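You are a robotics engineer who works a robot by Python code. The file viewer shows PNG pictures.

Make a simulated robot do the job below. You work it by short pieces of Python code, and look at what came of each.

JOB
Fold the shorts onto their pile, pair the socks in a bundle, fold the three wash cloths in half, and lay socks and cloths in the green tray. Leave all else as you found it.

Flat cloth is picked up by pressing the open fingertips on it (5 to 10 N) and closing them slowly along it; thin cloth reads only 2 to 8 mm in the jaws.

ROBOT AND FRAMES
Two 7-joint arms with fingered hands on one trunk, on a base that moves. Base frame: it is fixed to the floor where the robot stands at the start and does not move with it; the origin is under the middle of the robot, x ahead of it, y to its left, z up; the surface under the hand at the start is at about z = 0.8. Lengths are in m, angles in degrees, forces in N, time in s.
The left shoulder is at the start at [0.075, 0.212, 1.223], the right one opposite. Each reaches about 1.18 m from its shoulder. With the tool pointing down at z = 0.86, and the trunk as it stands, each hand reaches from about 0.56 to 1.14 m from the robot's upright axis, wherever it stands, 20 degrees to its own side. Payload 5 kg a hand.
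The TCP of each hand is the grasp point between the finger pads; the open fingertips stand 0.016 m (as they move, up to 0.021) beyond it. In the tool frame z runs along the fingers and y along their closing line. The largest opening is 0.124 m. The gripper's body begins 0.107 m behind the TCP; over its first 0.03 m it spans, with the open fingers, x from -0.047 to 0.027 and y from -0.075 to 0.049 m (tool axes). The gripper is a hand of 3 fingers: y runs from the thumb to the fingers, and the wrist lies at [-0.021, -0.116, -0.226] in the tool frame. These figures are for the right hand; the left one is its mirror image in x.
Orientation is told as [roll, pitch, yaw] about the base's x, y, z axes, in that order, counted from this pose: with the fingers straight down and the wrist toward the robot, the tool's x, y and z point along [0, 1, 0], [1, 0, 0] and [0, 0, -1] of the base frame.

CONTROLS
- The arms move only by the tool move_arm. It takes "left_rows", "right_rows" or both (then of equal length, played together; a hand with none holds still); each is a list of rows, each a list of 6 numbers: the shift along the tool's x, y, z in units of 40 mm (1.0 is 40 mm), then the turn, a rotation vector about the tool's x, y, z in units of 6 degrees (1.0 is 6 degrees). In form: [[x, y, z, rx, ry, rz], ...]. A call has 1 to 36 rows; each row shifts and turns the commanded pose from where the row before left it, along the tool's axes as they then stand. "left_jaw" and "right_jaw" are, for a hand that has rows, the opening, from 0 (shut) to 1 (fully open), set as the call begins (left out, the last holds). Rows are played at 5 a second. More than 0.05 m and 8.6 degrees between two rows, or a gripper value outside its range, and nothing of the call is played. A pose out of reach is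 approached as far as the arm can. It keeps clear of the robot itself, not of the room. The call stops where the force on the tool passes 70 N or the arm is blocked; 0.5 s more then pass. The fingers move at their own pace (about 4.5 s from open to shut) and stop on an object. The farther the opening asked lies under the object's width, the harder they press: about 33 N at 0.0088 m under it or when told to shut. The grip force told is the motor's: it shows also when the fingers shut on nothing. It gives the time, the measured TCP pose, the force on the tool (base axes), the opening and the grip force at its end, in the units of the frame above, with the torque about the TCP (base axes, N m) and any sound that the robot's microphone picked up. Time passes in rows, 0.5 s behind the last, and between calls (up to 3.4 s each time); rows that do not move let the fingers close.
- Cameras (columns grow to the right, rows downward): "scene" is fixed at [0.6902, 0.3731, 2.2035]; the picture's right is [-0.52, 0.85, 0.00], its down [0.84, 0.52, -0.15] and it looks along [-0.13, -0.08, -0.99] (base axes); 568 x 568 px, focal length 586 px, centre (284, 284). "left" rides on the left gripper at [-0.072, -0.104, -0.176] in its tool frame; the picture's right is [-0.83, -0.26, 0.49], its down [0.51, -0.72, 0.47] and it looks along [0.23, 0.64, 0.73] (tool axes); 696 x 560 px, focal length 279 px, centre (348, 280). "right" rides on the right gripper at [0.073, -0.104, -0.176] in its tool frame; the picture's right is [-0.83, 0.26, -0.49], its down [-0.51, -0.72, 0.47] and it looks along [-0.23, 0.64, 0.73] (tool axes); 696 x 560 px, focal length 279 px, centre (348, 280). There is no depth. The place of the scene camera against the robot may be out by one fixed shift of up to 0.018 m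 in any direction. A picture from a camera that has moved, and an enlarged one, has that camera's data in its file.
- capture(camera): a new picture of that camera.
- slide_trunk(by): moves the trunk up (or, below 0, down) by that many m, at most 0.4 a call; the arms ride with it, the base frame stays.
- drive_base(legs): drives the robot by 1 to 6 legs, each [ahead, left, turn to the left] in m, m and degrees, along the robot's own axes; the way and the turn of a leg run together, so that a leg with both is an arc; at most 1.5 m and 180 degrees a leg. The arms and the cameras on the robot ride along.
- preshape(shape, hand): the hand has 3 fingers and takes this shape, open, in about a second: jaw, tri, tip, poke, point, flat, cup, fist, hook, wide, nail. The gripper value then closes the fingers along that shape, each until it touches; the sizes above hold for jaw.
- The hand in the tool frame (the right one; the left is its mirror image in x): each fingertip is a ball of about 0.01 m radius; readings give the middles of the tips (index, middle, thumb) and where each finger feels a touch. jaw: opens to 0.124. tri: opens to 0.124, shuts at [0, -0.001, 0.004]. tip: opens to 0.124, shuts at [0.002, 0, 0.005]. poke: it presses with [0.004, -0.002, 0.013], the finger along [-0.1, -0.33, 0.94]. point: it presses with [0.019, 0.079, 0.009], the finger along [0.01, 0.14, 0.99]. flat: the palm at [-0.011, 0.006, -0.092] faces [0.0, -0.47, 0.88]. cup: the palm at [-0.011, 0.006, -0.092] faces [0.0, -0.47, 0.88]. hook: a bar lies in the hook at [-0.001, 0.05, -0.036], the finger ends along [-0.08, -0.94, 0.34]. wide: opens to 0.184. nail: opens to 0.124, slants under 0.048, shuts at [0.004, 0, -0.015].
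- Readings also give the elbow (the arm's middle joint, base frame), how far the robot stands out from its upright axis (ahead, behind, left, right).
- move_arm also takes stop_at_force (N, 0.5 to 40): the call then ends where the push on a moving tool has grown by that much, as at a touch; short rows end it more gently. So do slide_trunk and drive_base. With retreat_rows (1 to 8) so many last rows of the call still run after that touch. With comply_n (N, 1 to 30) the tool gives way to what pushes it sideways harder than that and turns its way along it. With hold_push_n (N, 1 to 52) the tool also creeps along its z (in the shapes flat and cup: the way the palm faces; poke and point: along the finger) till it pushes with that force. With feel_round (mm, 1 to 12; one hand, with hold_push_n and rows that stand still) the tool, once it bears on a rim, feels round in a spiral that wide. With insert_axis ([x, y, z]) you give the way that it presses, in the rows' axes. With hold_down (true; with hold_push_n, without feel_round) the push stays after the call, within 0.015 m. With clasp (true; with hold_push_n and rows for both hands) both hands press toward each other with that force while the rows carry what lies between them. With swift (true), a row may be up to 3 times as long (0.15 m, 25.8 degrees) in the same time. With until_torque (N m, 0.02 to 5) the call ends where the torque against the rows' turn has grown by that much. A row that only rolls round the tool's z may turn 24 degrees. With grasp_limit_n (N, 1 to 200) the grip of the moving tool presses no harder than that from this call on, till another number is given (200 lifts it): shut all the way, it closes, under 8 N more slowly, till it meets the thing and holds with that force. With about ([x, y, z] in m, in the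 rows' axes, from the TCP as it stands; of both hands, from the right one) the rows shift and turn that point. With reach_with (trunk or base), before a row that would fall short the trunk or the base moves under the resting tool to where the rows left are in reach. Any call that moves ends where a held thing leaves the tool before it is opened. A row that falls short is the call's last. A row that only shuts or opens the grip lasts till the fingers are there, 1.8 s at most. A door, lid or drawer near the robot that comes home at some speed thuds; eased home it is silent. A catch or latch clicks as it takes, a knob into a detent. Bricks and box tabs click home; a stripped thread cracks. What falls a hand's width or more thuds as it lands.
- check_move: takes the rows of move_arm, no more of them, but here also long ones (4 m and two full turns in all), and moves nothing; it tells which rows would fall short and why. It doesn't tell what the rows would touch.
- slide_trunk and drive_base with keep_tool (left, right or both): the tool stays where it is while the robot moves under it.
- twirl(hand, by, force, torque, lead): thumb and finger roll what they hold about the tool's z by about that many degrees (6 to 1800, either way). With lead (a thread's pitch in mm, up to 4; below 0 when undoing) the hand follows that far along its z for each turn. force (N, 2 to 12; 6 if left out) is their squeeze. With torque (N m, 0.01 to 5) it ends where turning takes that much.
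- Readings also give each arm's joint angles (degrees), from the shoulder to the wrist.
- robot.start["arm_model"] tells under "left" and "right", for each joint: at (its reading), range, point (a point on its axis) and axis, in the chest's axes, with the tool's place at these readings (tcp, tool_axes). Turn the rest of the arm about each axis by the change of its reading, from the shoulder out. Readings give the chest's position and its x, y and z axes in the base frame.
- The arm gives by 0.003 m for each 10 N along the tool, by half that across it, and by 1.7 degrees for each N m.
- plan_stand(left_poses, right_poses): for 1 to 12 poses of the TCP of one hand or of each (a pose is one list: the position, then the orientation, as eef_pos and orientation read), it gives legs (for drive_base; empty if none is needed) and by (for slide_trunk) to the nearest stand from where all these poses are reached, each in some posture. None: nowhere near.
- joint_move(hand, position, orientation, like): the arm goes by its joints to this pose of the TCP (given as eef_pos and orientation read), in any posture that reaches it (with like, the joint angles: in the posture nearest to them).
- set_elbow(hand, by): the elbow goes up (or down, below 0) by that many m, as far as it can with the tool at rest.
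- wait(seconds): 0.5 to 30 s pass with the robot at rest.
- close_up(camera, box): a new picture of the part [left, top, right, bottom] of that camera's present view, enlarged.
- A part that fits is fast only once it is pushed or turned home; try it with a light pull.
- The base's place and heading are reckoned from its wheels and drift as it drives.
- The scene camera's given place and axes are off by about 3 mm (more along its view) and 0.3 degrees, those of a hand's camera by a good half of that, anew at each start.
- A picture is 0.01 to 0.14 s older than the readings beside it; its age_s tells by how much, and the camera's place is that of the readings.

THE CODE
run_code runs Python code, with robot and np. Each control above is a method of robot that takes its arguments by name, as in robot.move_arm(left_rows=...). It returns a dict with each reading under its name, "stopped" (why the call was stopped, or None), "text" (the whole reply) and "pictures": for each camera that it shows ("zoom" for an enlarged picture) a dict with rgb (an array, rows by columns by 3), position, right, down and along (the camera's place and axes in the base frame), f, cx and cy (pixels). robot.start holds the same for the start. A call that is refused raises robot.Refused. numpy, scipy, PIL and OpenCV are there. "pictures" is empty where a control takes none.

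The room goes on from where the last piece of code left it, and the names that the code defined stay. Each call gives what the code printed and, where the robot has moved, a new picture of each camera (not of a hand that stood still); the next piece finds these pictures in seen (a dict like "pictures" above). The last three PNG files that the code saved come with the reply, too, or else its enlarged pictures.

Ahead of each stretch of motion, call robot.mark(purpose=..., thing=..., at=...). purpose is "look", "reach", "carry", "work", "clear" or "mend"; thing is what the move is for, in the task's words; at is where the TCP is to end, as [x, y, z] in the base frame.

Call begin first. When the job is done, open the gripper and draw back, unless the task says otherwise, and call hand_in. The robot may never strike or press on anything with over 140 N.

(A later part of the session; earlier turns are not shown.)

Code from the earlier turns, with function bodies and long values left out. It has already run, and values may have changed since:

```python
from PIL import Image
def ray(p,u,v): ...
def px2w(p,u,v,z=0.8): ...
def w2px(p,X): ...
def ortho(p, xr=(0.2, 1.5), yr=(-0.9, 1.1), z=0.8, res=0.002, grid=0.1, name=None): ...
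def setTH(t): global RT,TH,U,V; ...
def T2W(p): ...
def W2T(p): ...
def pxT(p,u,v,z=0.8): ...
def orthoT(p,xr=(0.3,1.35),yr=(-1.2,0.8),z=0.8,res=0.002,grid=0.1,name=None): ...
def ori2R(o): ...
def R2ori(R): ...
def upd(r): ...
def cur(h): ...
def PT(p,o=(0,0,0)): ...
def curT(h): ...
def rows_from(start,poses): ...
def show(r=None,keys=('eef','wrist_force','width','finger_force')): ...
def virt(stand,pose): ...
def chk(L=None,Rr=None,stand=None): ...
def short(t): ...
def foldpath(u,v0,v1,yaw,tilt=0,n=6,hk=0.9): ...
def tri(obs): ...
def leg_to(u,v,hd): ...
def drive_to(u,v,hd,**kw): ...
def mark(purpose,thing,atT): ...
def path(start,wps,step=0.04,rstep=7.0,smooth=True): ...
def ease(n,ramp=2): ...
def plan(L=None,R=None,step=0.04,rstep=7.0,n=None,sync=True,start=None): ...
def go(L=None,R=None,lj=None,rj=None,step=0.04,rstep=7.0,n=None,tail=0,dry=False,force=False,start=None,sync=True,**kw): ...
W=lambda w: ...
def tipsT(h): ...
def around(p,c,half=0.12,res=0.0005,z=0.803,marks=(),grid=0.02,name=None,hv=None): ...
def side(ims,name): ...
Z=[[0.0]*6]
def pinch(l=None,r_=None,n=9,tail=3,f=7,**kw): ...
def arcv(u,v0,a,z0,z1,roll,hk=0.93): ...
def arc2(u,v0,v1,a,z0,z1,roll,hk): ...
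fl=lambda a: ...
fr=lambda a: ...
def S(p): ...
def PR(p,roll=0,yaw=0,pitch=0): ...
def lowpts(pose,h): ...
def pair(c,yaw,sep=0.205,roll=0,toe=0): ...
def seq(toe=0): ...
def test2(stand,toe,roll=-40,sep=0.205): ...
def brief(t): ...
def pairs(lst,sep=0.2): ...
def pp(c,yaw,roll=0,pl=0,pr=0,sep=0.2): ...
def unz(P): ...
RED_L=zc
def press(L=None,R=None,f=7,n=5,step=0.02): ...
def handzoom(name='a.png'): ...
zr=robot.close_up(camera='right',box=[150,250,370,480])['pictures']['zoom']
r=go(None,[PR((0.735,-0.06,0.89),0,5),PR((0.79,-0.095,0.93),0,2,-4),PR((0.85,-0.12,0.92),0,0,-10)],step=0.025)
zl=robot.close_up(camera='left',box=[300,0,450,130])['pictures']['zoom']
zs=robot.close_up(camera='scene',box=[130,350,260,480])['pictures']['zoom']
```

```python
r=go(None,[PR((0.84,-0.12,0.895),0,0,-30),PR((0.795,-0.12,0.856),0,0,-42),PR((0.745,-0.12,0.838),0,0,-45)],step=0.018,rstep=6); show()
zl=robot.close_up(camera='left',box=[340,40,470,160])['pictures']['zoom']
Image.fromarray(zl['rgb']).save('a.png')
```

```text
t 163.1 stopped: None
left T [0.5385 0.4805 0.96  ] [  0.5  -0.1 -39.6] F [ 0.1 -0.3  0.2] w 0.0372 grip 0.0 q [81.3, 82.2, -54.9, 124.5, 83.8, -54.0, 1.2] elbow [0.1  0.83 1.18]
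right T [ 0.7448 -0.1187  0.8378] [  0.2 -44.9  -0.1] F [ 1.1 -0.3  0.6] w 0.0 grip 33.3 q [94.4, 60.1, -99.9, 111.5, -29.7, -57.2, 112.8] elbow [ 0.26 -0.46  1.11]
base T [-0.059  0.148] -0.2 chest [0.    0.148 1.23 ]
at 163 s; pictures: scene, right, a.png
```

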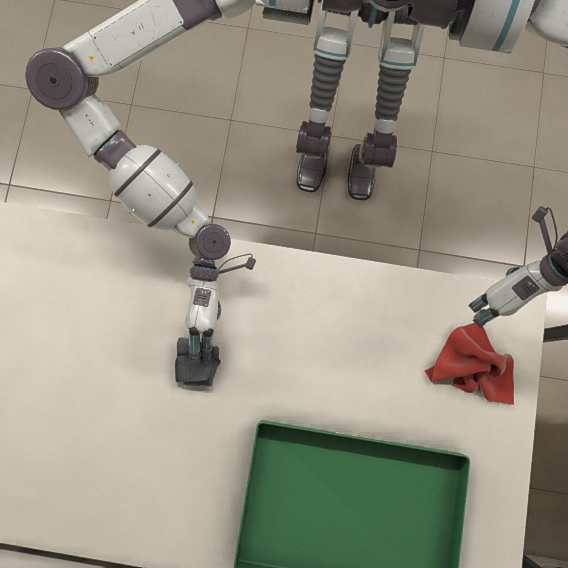

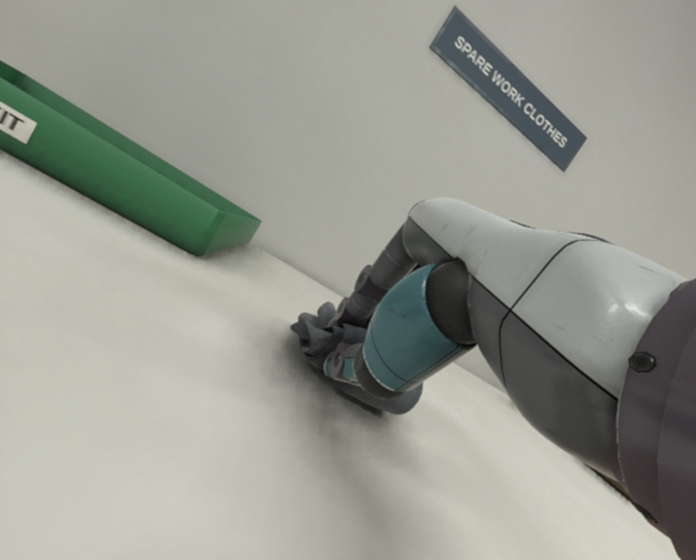

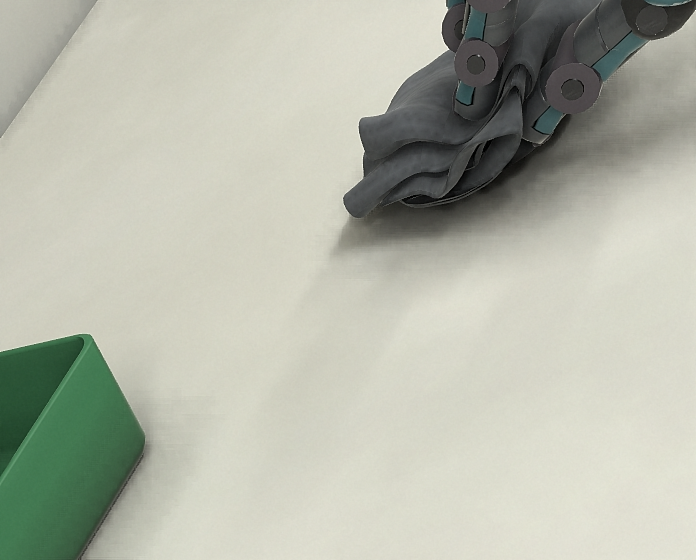

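```python
mark('clear','socks',(0.66,0.05,0.97))
r=upd(robot.move_arm(right_rows=Z*5,right_jaw=W(0.036)))
r=go(None,[PR((0.715,-0.119,0.862),0,0,-42),PR((0.68,-0.09,0.92),0,4,-22),PR((0.66,0.05,0.97),0,15,0)],step=0.03); show()
```

```text
t 168.1 stopped: None
left T [0.5384 0.4803 0.9598] [  0.5  -0.1 -39.6] F [0.3 0.1 0.1] w 0.0372 grip 0.0 q [81.2, 82.1, -54.9, 124.5, 83.8, -54.0, 1.2] elbow [0.1  0.83 1.18]
right T [0.6593 0.0499 0.9701] [-0.4 -0.1 15. ] F [ 0.3 -0.   0.3] w 0.0348 grip 0.0 q [124.4, 48.3, -100.5, 117.7, 57.3, -63.5, 64.2] elbow [ 0.36 -0.4   1.25]
base T [-0.059  0.148] -0.2 chest [-0.     0.148  1.231]
at 168 s; pictures: scene, right
```

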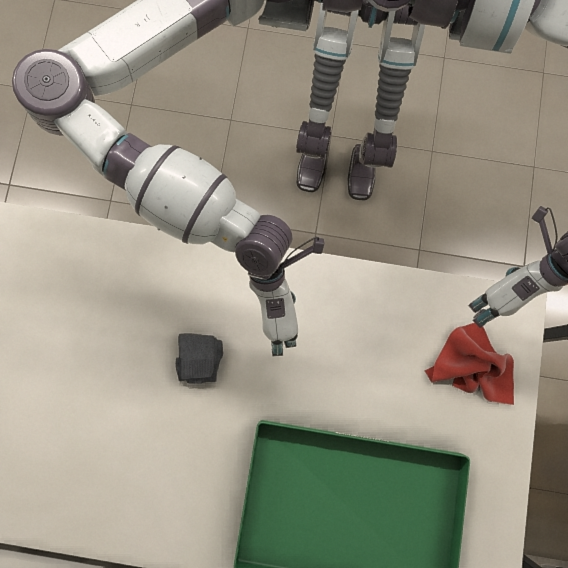

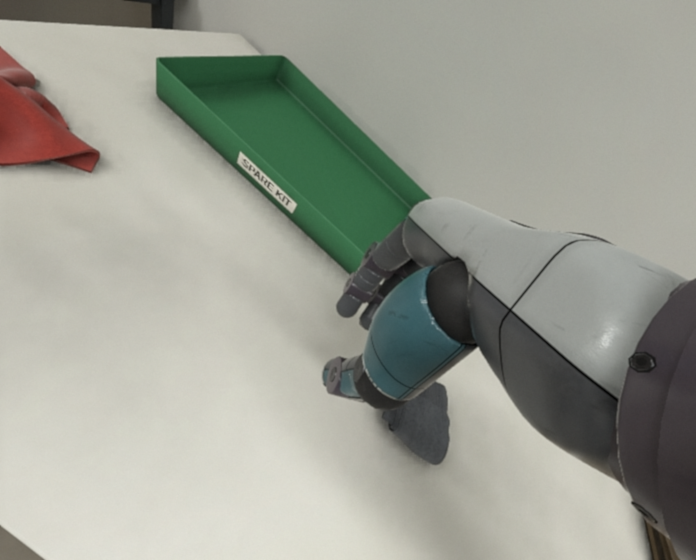

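```python
P21=dict(seen)
zb=S(robot.close_up(camera='scene',box=[152,312,247,407])['pictures']['zoom'])
zs=S(robot.close_up(camera='scene',box=[420,312,520,412])['pictures']['zoom']); RED_S=zs
zr=robot.close_up(camera='right',box=[0,40,150,190])['pictures']['zoom']
zl=robot.close_up(camera='left',box=[240,290,400,440])['pictures']['zoom']
side([orthoT(zs,xr=(0.54,0.79),yr=(0.38,0.66),res=0.0004,grid=0.02,z=0.803),orthoT(zb,xr=(0.66,0.88),yr=(-0.22,0.0),res=0.0005,grid=0.02,z=0.82)],'a.png')
side([zr['rgb'],zl['rgb']],'b.png')
side([zs['rgb'],RED_L['rgb']],'c.png')
```

```text
at 168 s; pictures: a.png, b.png, c.png
```

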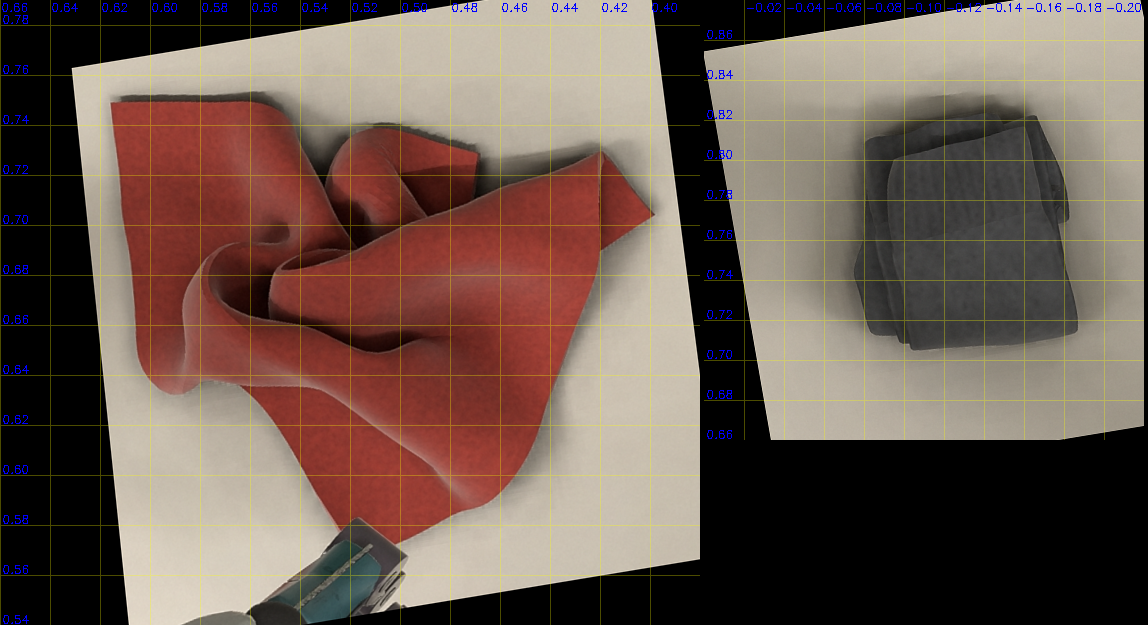

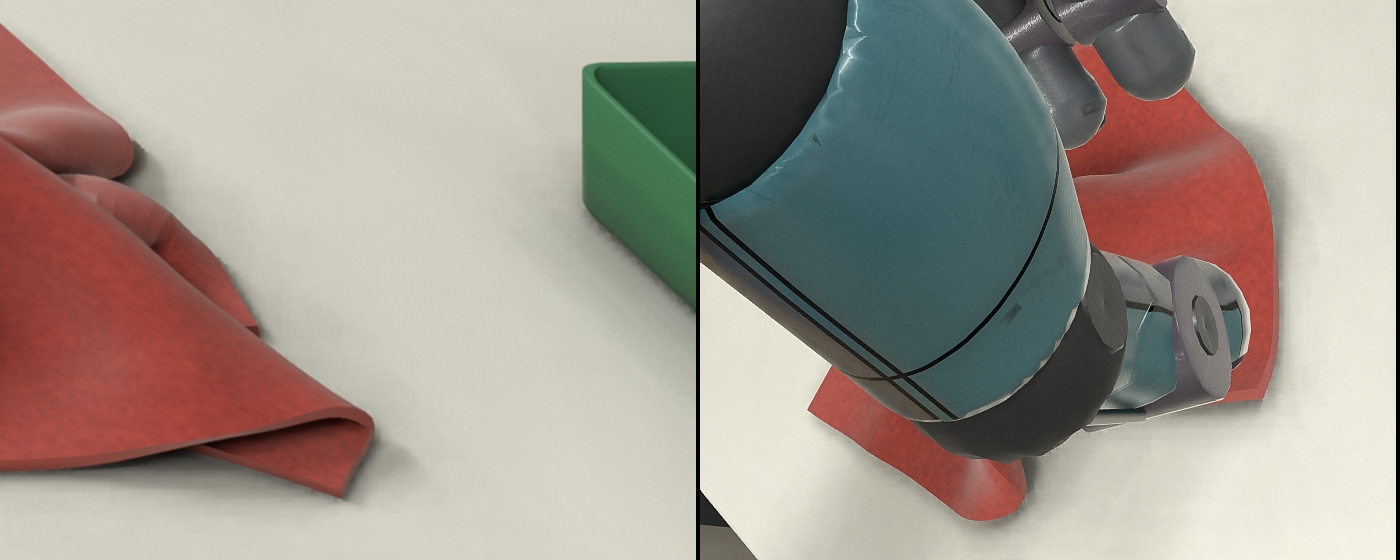

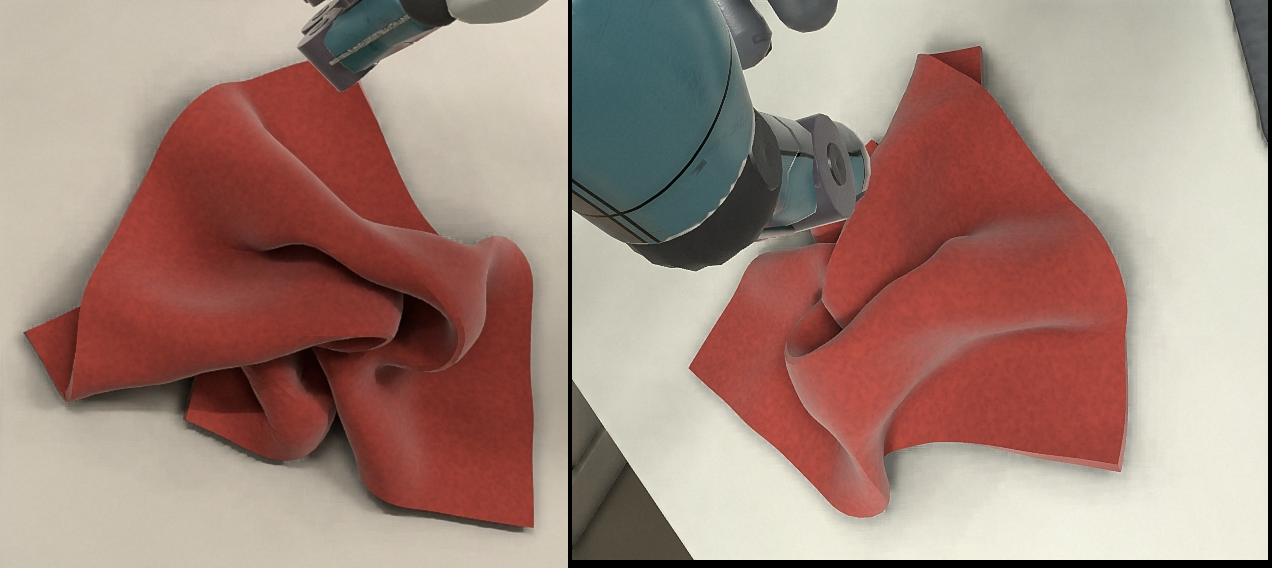

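```python
Lw=[PR((0.70,0.57,0.9),0,-90),PR((0.729,0.581,0.817),0,-95),PR((0.75,0.55,1.0),0,-95),PR((0.78,0.22,1.08),0,-100),PR((0.78,0.48,0.82),0,-100)]
Rw=[PR((0.59,0.45,0.9),0,70),PR((0.591,0.511,0.817),0,80),PR((0.58,0.49,1.0),0,70),PR((0.57,0.22,1.08),0,45),PR((0.57,0.49,0.82),0,45)]
print(short(chk(Lw,Rw)))
for st in [(-0.06,0.3,0),(-0.06,0.3,-15),(-0.04,0.4,-15)]: print(st,brief(short(chk(Lw,Rw,stand=st))))
print('C2',pxT(RED_L,549,470,0.802),'C1',pxT(RED_L,117,368,0.803))
```

```text
every row is in reach
(-0.06, 0.3, 0) every row is in reach
(-0.06, 0.3, -15) every row is in reach
(-0.04, 0.4, -15) every row is in reach
C2 [0.56866969 0.51790686 0.802     ] C1 [0.7511791  0.61890937 0.803     ]
at 168 s; pictures: scene
```

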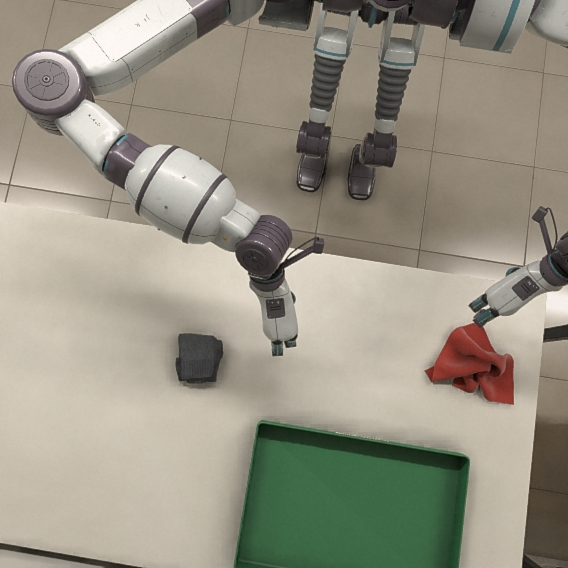

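```python
mark('reach','red wash cloth',(0.729,0.581,0.817))
Lw=[PR((0.68,0.56,0.93),0,-75),PR((0.729,0.583,0.868),0,-95)]
Rw=[PR((0.60,0.32,0.93),0,55),PR((0.589,0.511,0.868),0,80)]
r=go(Lw,Rw,lj=W(0.033),rj=W(0.031)); show()
def hovercheck(z=0.804,half=0.1,hands=('left','right'),name='a.png'):
    Pn={h:robot.capture(camera=h)['pictures'][h] for h in hands}
    side([around(Pn[h],curT(h)[0],half=half,res=0.0004,marks=tipsT(h),z=z) for h in hands],name)
hovercheck()
```

```text
t 171.6 stopped: None
left T [0.7291 0.582  0.8673] [ -0.1  -0.5 -95.2] F [0.2 0.2 0.2] w 0.0328 grip 0.0 q [90.7, 49.8, -55.0, 61.5, 105.9, -91.9, -88.1] elbow [0.32 0.71 1.08]
right T [0.59   0.5123 0.8714] [ 0.3 -0.4 79.9] F [-0.   0.2  0.6] w 0.0316 grip 0.0 q [113.4, 0.7, -99.1, 81.7, 84.7, -42.8, 2.9] elbow [ 0.5  -0.03  1.17]
base T [-0.059  0.148] -0.2 chest [0.    0.147 1.232]
at 172 s; pictures: scene, right, left, a.png
```

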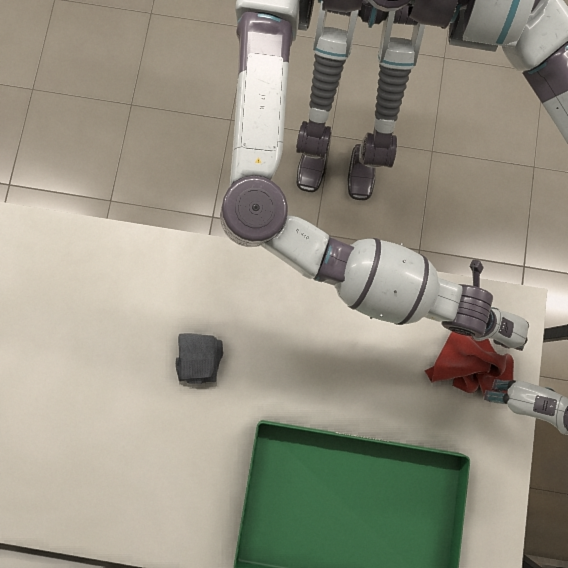

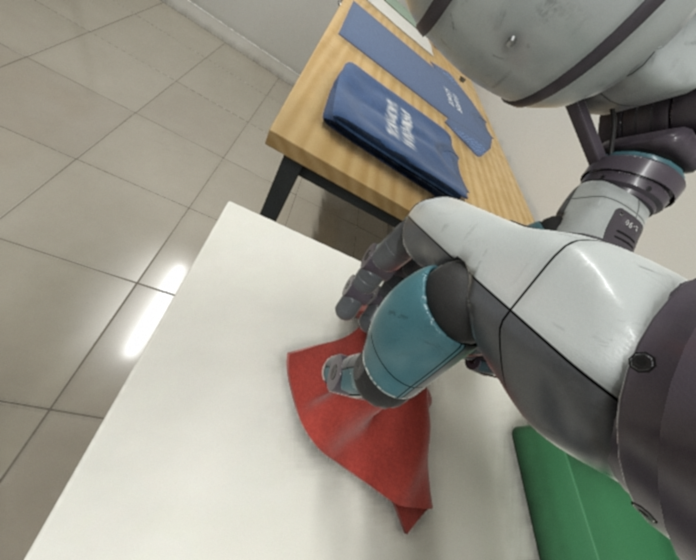

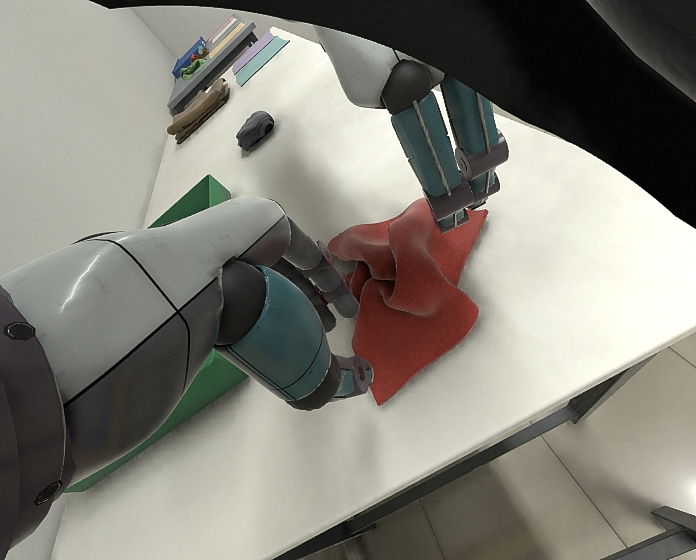

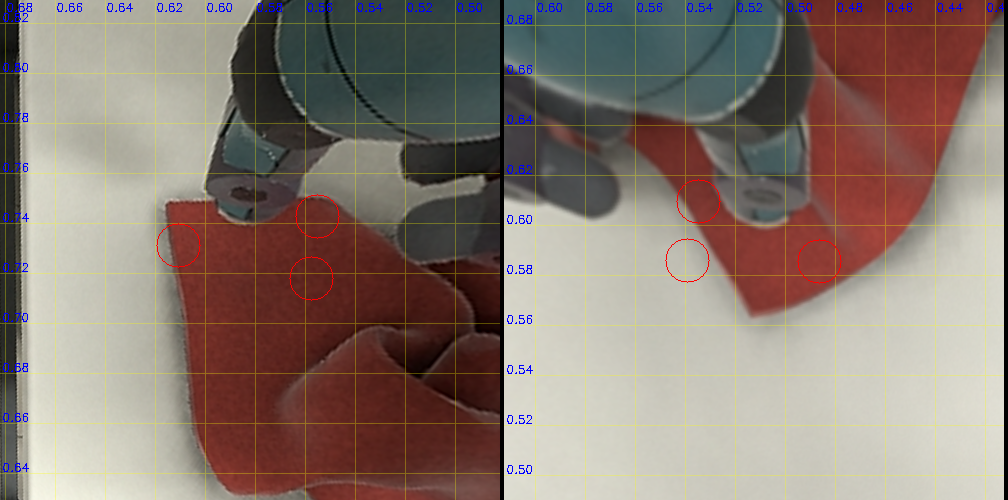

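```python
r=press([PR((0.727,0.577,0.826),0,-95)],[PR((0.594,0.505,0.824),0,62)],n=6); show()
r=pinch(0.006,0.0,n=6,tail=3); show(); print(r['left_fingertips'],r['right_fingertips'])
handzoom()
```

```text
t 174.4 stopped: None
left T [0.7268 0.5767 0.8192] [  0.3   0.  -95.1] F [0.6 0.3 6. ] w 0.0318 grip 0.0 q [88.2, 49.1, -56.3, 60.7, 105.5, -88.3, -90.3] elbow [0.32 0.7  1.07]
right T [0.5938 0.5042 0.8141] [-0.3 -0.5 62.1] F [ 0.5 -0.   6.4] w 0.0316 grip 0.1 q [111.9, 0.4, -104.3, 84.8, 62.5, -42.4, 35.9] elbow [ 0.49 -0.03  1.15]
base T [-0.059  0.148] -0.2 chest [-0.     0.147  1.23 ]
>> left_mean force: [0.0, 0.04, 2.57]
>> right_mean force: [0.23, 0.24, 2.18]
t 178.4 stopped: None
left T [0.7262 0.5718 0.8179] [  0.2   0.3 -95. ] F [-0.8  1.4  6.7] w 0.0 grip 32.6 q [88.0, 49.0, -56.3, 61.3, 105.1, -88.0, -89.6] elbow [0.32 0.7  1.07]
right T [0.5932 0.5047 0.8144] [-0.3  0.  62.2] F [-0.   1.3  6.6] w 0.0 grip 33.4 q [112.0, 0.2, -104.3, 84.5, 63.2, -42.7, 35.3] elbow [ 0.49 -0.03  1.16]
base T [-0.059  0.148] -0.2 chest [-1.00e-03  1.47e-01  1.23e+00]
>> left_mean force: [-0.78, 1.67, 6.91]
>> right_mean force: [-0.74, 0.87, 6.79]
[[-0.0083, 0.0033, 0.0054], [0.0158, 0.0007, 0.0027], [0.0021, -0.0129, 0.0045]] [[0.0096, 0.0008, 0.0035], [-0.0171, 0.0068, 0.006], [-0.0007, -0.007, 0.0036]]
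at 178 s; pictures: scene, right, left, a.png
```

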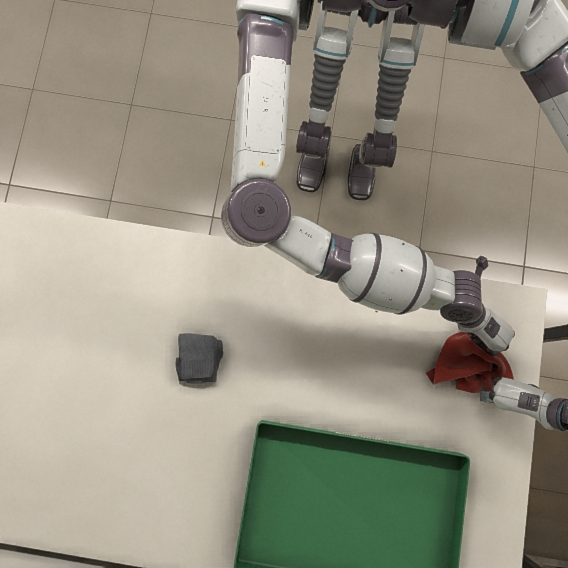

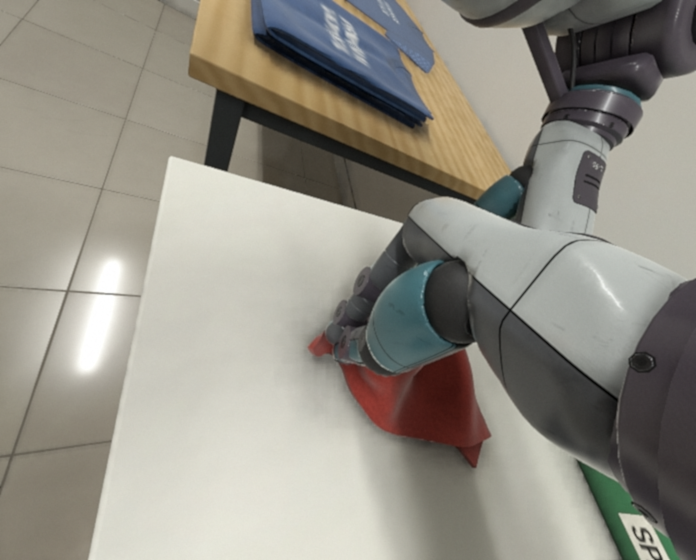

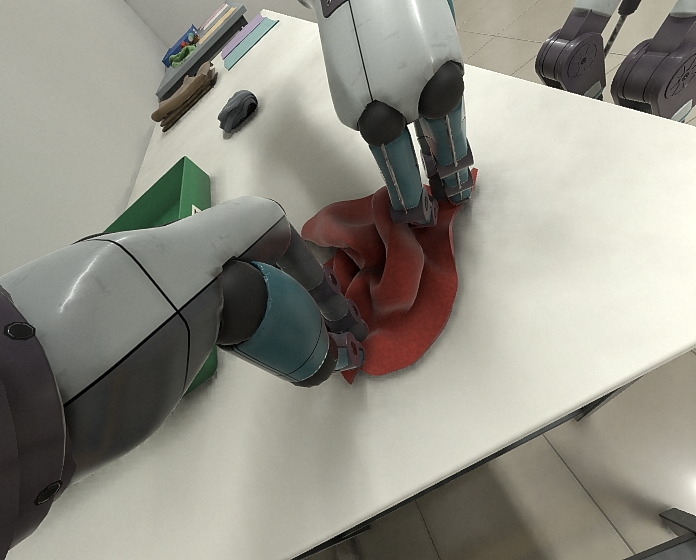

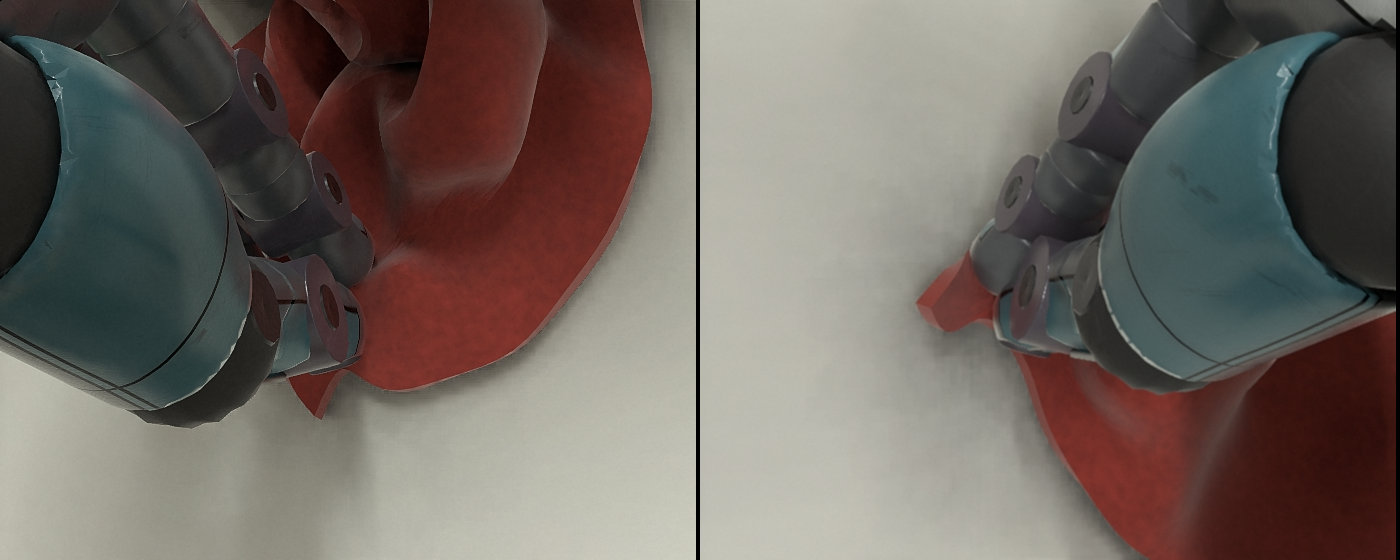

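```python
mark('work','red wash cloth',(0.775,0.25,1.07))
Lw=[PR((0.735,0.56,0.90),0,-95),PR((0.76,0.50,1.02),0,-98),PR((0.772,0.38,1.075),0,-100),PR((0.772,0.24,1.075),0,-100)]
Rw=[PR((0.58,0.50,0.897),0,55),PR((0.567,0.48,1.016),0,40),PR((0.567,0.38,1.071),0,30),PR((0.567,0.24,1.071),0,30)]
r=go(Lw,Rw,step=0.03); show()
```

```text
t 182.7 stopped: None
left T [0.774  0.2397 1.0714] [ -0.2  -0.1 -99.6] F [-0.2  0.4 -0.1] w 0.0 grip 33.4 q [107.2, 27.7, -57.9, 68.3, 103.2, -92.7, -58.7] elbow [0.45 0.56 1.15]
right T [0.5669 0.2391 1.0674] [ 0.1  0.  30. ] F [-0.1  0.7  0.2] w 0.0 grip 2.8 q [129.6, 31.1, -92.4, 120.9, 66.5, -70.6, 66.2] elbow [ 0.44 -0.28  1.3 ]
base T [-0.059  0.148] -0.2 chest [0.    0.147 1.231]
at 183 s; pictures: scene, right, left
```

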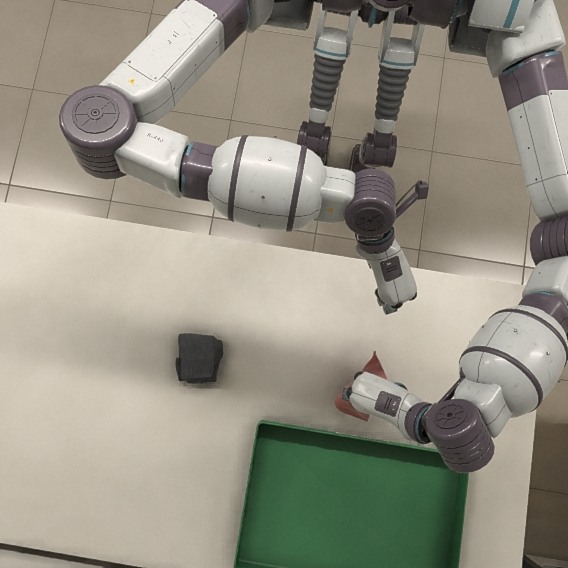

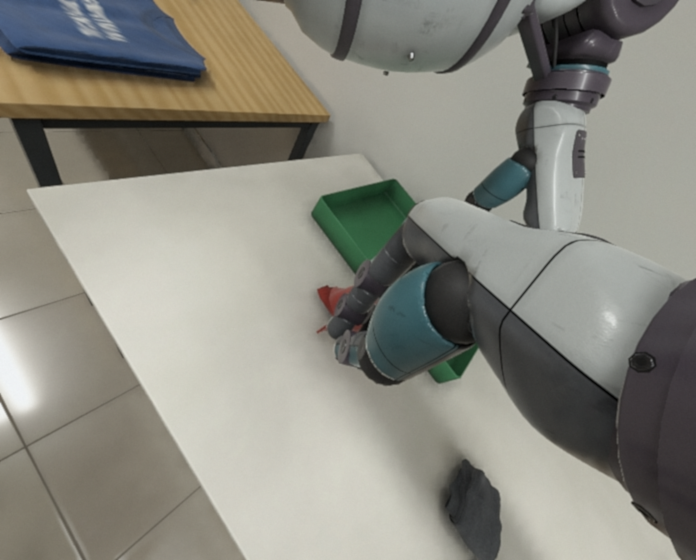

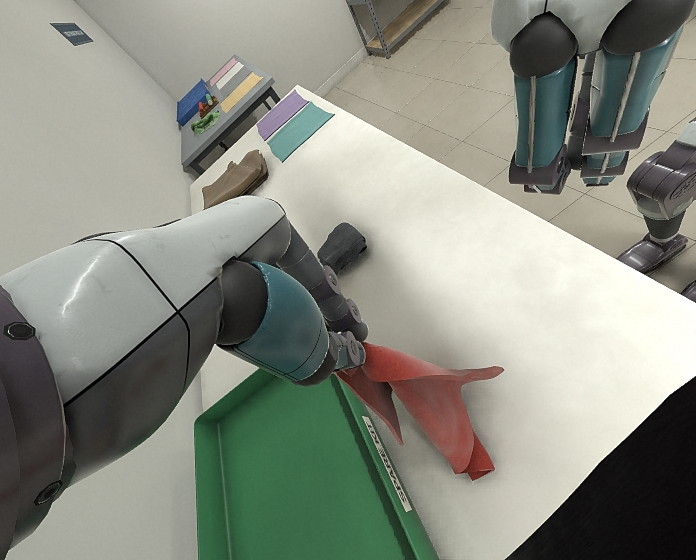

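```python
P22=dict(seen)
zl=robot.close_up(camera='left',box=[330,320,540,490])['pictures']['zoom']
zs=S(robot.close_up(camera='scene',box=[325,340,425,440])['pictures']['zoom'])
zr=robot.close_up(camera='right',box=[280,270,396,363])['pictures']['zoom']
side([zl['rgb'],zs['rgb']],'a.png'); side([zr['rgb']],'b.png')
print(tri([(P22['left'],503,370),(S(P22['scene']),375,351.5),(P22['right'],317.5,332.5)]))
print(r['left_fingertips'],r['right_fingertips'])
```

```text
(array([0.68139908, 0.2685512 , 0.84627247]), [array([0.5, 0.2]), array([-1.1, -0.3]), array([-0.4, -1.4])])
[[-0.0083, 0.0033, 0.0054], [0.0158, 0.0007, 0.0027], [0.0021, -0.0129, 0.0045]] [[0.0091, 0.0055, 0.0047], [-0.0147, 0.0057, 0.0052], [-0.0021, -0.0071, 0.0018]]
at 186 s; pictures: a.png, b.png
```

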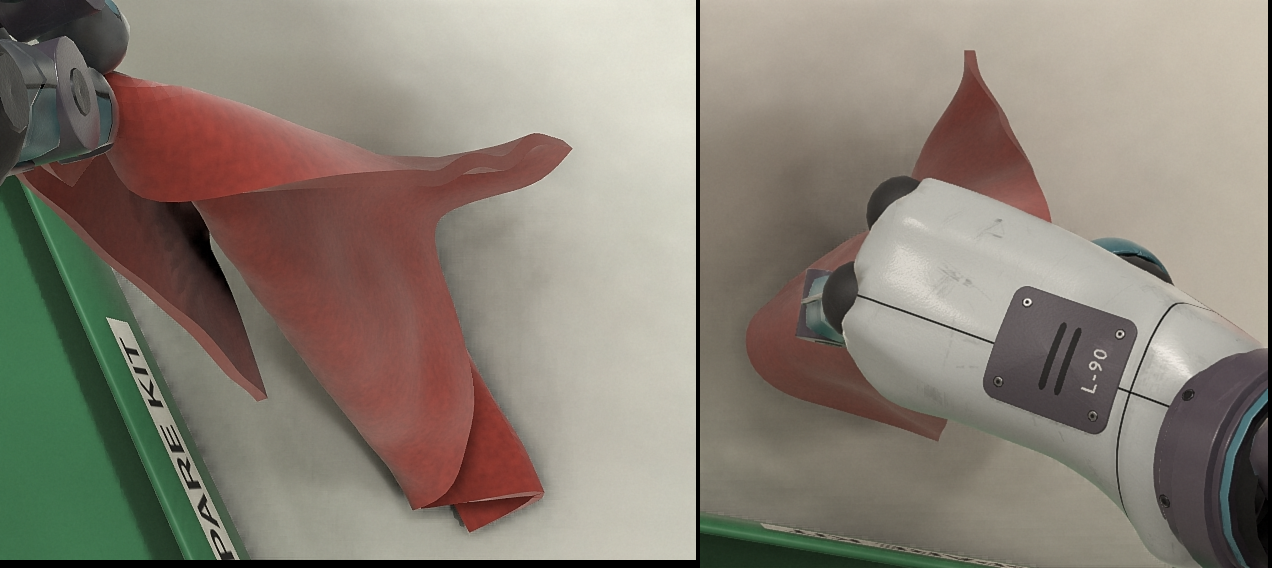

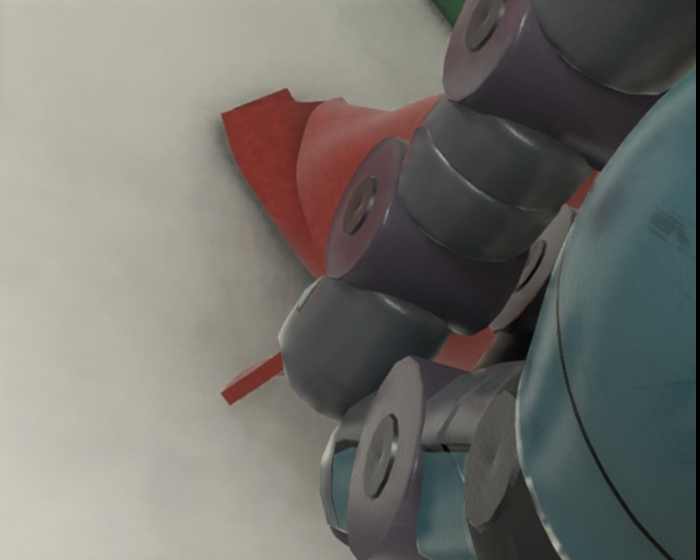

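```python
mark('mend','red wash cloth',(0.699,0.271,0.854))
r=go(None,[PR((0.60,0.26,0.97),0,70,-28),PR((0.655,0.27,0.895),0,90,-42),PR((0.699,0.271,0.854),0,90,-42)],rj=W(0.045),step=0.03); show()
zl=robot.close_up(camera='left',box=[400,280,610,450])['pictures']['zoom']
zr=robot.close_up(camera='right',box=[260,250,440,430])['pictures']['zoom']
side([zl['rgb'],zr['rgb']],'a.png')
```

```text
t 189.7 stopped: None
left T [0.7733 0.2397 1.0712] [ -0.1  -0.2 -99.7] F [ 0.   0.  -0.4] w 0.0 grip 33.1 q [107.2, 27.8, -57.8, 68.6, 103.2, -92.7, -58.6] elbow [0.45 0.56 1.15]
right T [0.6994 0.2704 0.8532] [-42.1   0.1  89.8] F [0.6 0.1 0.4] w 0.0452 grip 0.1 q [119.4, 25.4, -114.2, 105.2, 26.7, -31.3, 17.8] elbow [ 0.47 -0.24  1.21]
base T [-0.059  0.148] -0.2 chest [0.    0.147 1.231]
at 190 s; pictures: scene, right, a.png
```

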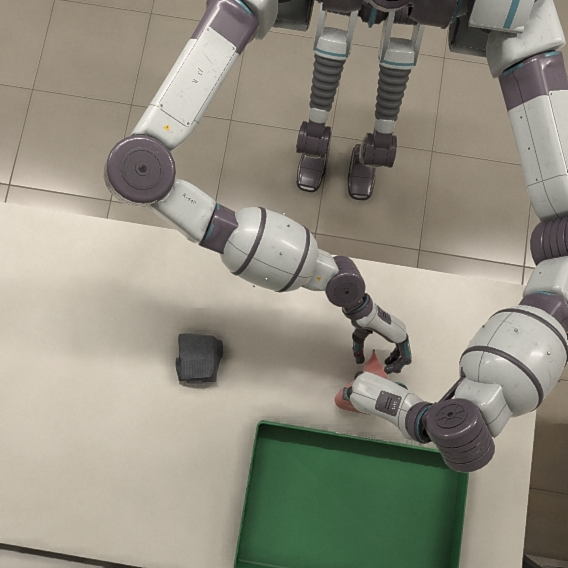

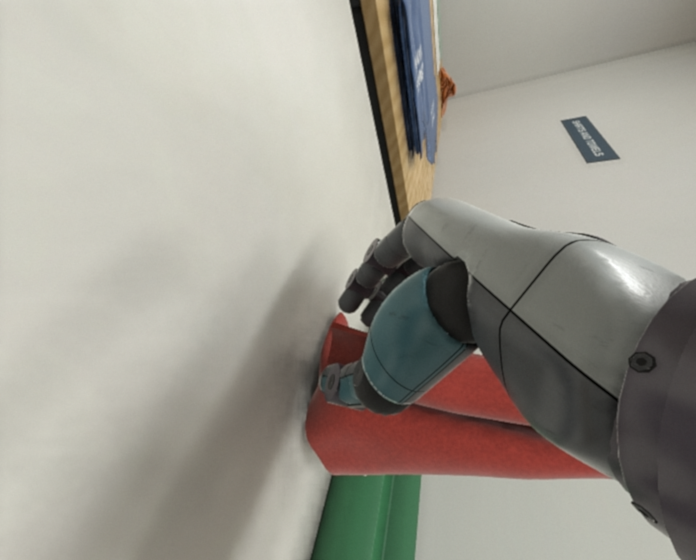

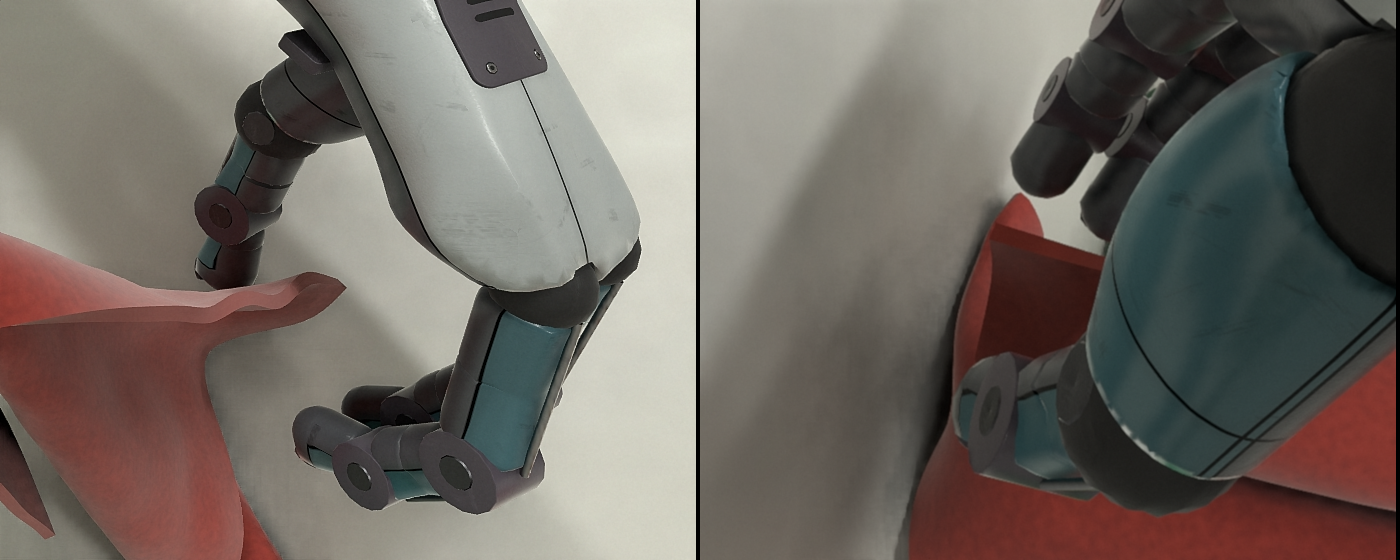

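```python
r=go(None,[PR((0.702,0.27,0.853),0,90,-42)],rj=0,n=2,tail=8); show(); print(r['right_fingertips'])
mark('work','red wash cloth',(0.57,0.24,1.07))
Lw=[PR((0.773,0.235,1.078),0,-100),PR((0.773,0.228,1.085),0,-100),PR((0.773,0.22,1.09),0,-100)]
Rw=[PR((0.645,0.255,0.93),0,90,-40),PR((0.59,0.235,1.01),0,90,-36),PR((0.565,0.22,1.085),0,90,-32)]
r=go(Lw,Rw,step=0.028); show()
```

```text
t 192.6 stopped: None
left T [0.7732 0.2397 1.0711] [ -0.1  -0.2 -99.7] F [ 0.   0.  -0.4] w 0.0 grip 32.6 q [107.2, 27.8, -57.8, 68.6, 103.2, -92.7, -58.6] elbow [0.45 0.56 1.15]
right T [0.7015 0.27   0.8534] [-42.1   0.1  89.8] F [0.7 0.2 0.8] w 0.0 grip 22.7 q [119.5, 25.4, -114.3, 104.9, 26.9, -31.0, 17.7] elbow [ 0.47 -0.24  1.21]
base T [-0.059  0.148] -0.2 chest [0.    0.148 1.231]
>> left_mean force: [-0.08, 0.07, -0.35]
>> right_mean force: [0.55, 0.43, 0.55]
[[0.009, 0.0054, 0.0059], [-0.0161, 0.0031, 0.0056], [0.0002, -0.0146, 0.0047]]
t 195.5 stopped: None
left T [0.7734 0.2195 1.09  ] [  -0.4    0.2 -100.1] F [-1.3 -0.3  0.5] w 0.0 grip 33.3 q [109.2, 25.9, -58.6, 67.5, 103.7, -93.2, -57.4] elbow [0.46 0.54 1.17]
right T [0.5663 0.2185 1.0854] [-32.   -0.3  90.4] F [ 1.8 -0.1  0.2] w 0.0 grip 33.1 q [150.2, 35.0, -115.5, 126.2, 69.1, -32.6, 7.3] elbow [ 0.38 -0.31  1.42]
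base T [-0.059  0.148] -0.2 chest [0.    0.147 1.231]
at 196 s; pictures: scene, right, left
```

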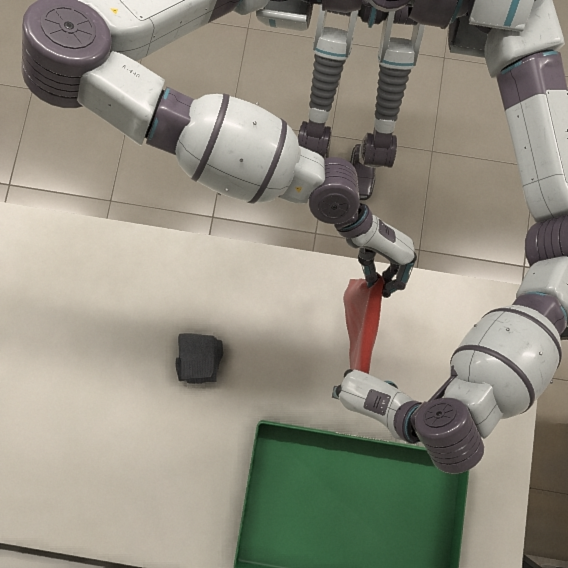

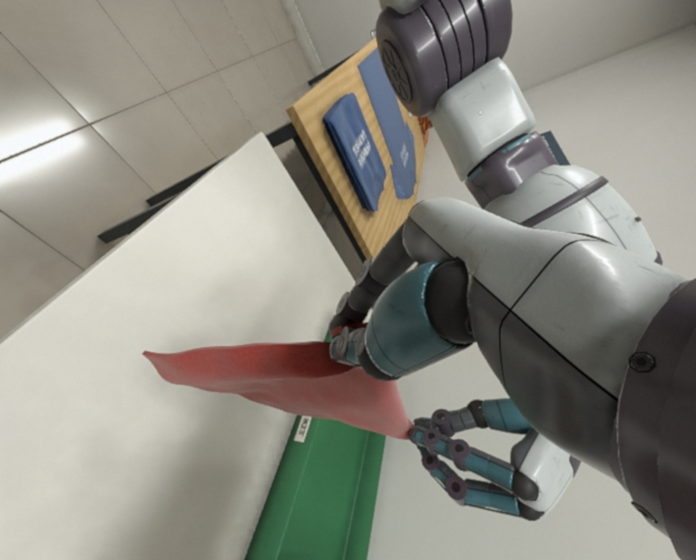

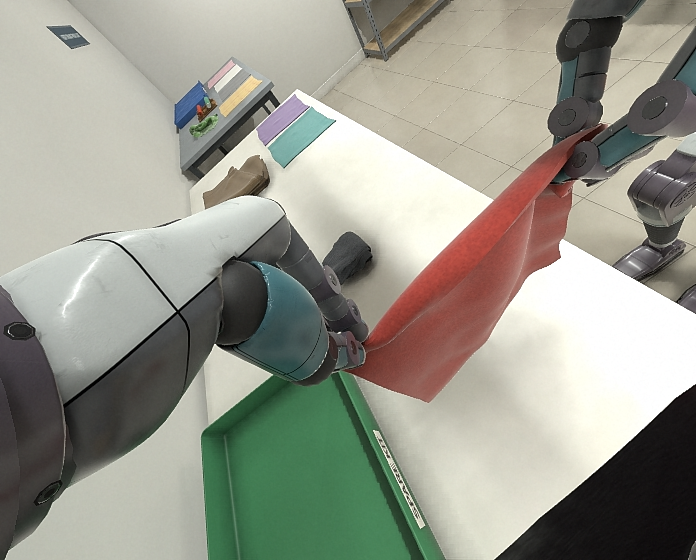

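```python
mark('work','red wash cloth',(0.773,0.49,0.82))
Lw=[PR((0.773,0.255,1.035),0,-100),PR((0.773,0.355,0.93),0,-100),PR((0.773,0.45,0.848),0,-100),PR((0.773,0.495,0.823),0,-100)]
Rw=[PR((0.566,0.262,1.03),-8,90,-32),PR((0.566,0.365,0.927),-25,90,-32),PR((0.566,0.463,0.848),-40,90,-32),PR((0.566,0.508,0.828),-45,90,-32)]
go(Lw,Rw,dry=True)
r=go(Lw,Rw,step=0.025); show()
```

```text
12 rows: every row is in reach
t 200.3 stopped: None
left T [0.7747 0.4956 0.8222] [   0.3   -0.  -100.1] F [-2.1  0.2  0.7] w 0.0 grip 32.6 q [99.0, 41.6, -73.5, 53.8, 113.6, -84.7, -93.4] elbow [0.38 0.65 1.1 ]
right T [0.5656 0.5075 0.8275] [-31.6  44.9  89.8] F [ 1.7  0.4 -0.5] w 0.0 grip 33.0 q [109.8, -20.4, -102.8, 70.4, 60.7, -83.4, -14.4] elbow [0.45 0.14 1.15]
base T [-0.059  0.148] -0.2 chest [0.    0.147 1.23 ]
at 200 s; pictures: scene, right, left
```

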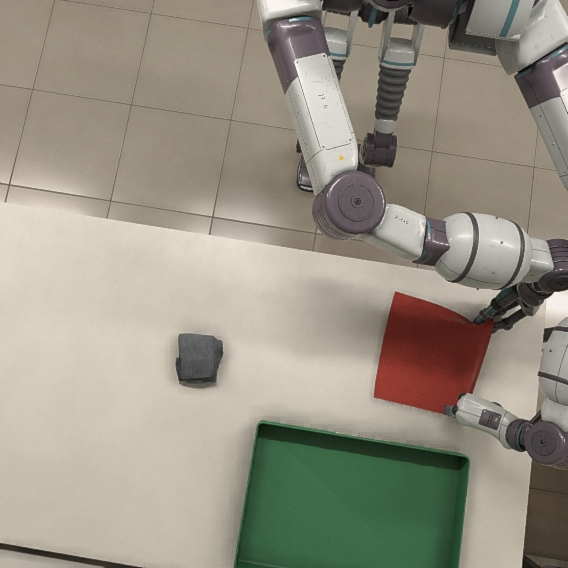

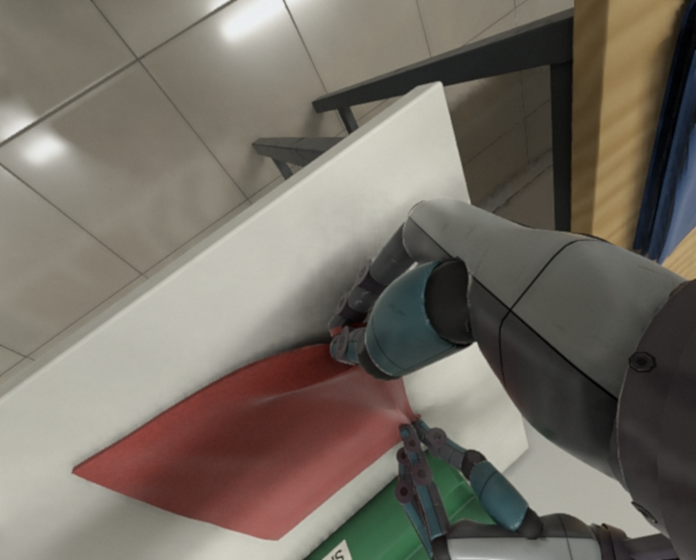

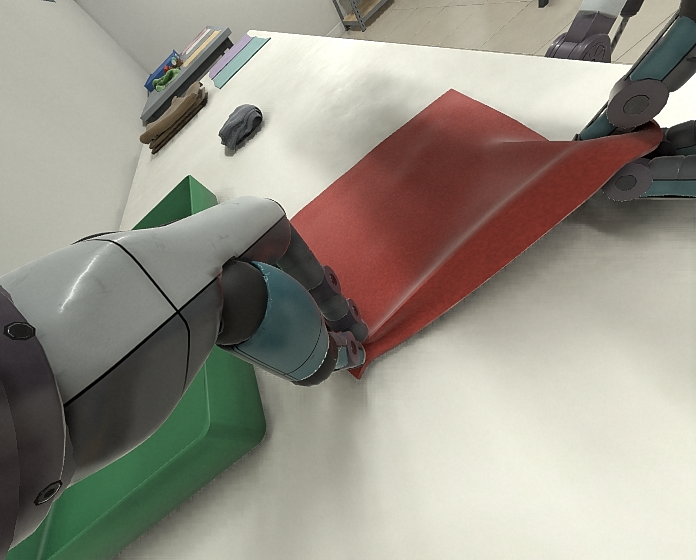

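```python
mark('clear','red wash cloth',(0.67,0.54,0.92))
r=go([PR((0.7735,0.497,0.8185),0,-100)],[PR((0.566,0.508,0.829),-45,90,-32)],n=1)
r=go([PR((0.7755,0.511,0.8185),0,-100)],[PR((0.564,0.51,0.834),-45,90,-32)],lj=W(0.034),rj=W(0.026),n=5); show()
Lw=[PR((0.775,0.515,0.86),0,-98),PR((0.73,0.56,0.93),0,-55),PR((0.66,0.55,0.93),0,-10)]
Rw=[PR((0.545,0.53,0.868),-40,88,-30),PR((0.55,0.38,0.93),-15,50,-12),PR((0.64,0.27,0.93),0,10,0)]
r=go(Lw,Rw,step=0.035); show()
```

```text
t 202.4 stopped: None
left T [0.7756 0.5111 0.8174] [  -0.2   -0.2 -100.1] F [ 0.2 -0.3  0.3] w 0.0312 grip 14.4 q [99.6, 41.4, -75.3, 50.9, 115.1, -85.3, -95.8] elbow [0.38 0.65 1.11]
right T [0.5649 0.5105 0.8336] [-32.4  45.   90.1] F [-0.1  0.8 -0.5] w 0.0264 grip 0.1 q [102.6, -19.5, -94.5, 70.7, 50.3, -89.9, -19.3] elbow [0.44 0.13 1.1 ]
base T [-0.059  0.148] -0.2 chest [-0.     0.147  1.232]
t 203.5 stopped: stopped in row 3 (left hand): the held thing left the tool; the commanded pose is now the measured one
left T [0.7752 0.5162 0.8627] [ -0.3   0.  -96. ] F [ 0.1 -0.   0. ] w 0.0332 grip 0.1 q [102.7, 44.5, -76.3, 55.7, 116.5, -84.2, -89.2] elbow [0.37 0.67 1.13]
right T [0.5458 0.5279 0.8706] [-31.5  37.8  86. ] F [-0.1  0.1 -0.7] w 0.0264 grip 0.1 q [103.2, -18.7, -89.9, 75.1, 49.7, -91.0, -12.1] elbow [0.44 0.13 1.1 ]
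base T [-0.059  0.148] -0.2 chest [1.000e-03 1.480e-01 1.231e+00]
at 204 s; pictures: scene, right, left
```

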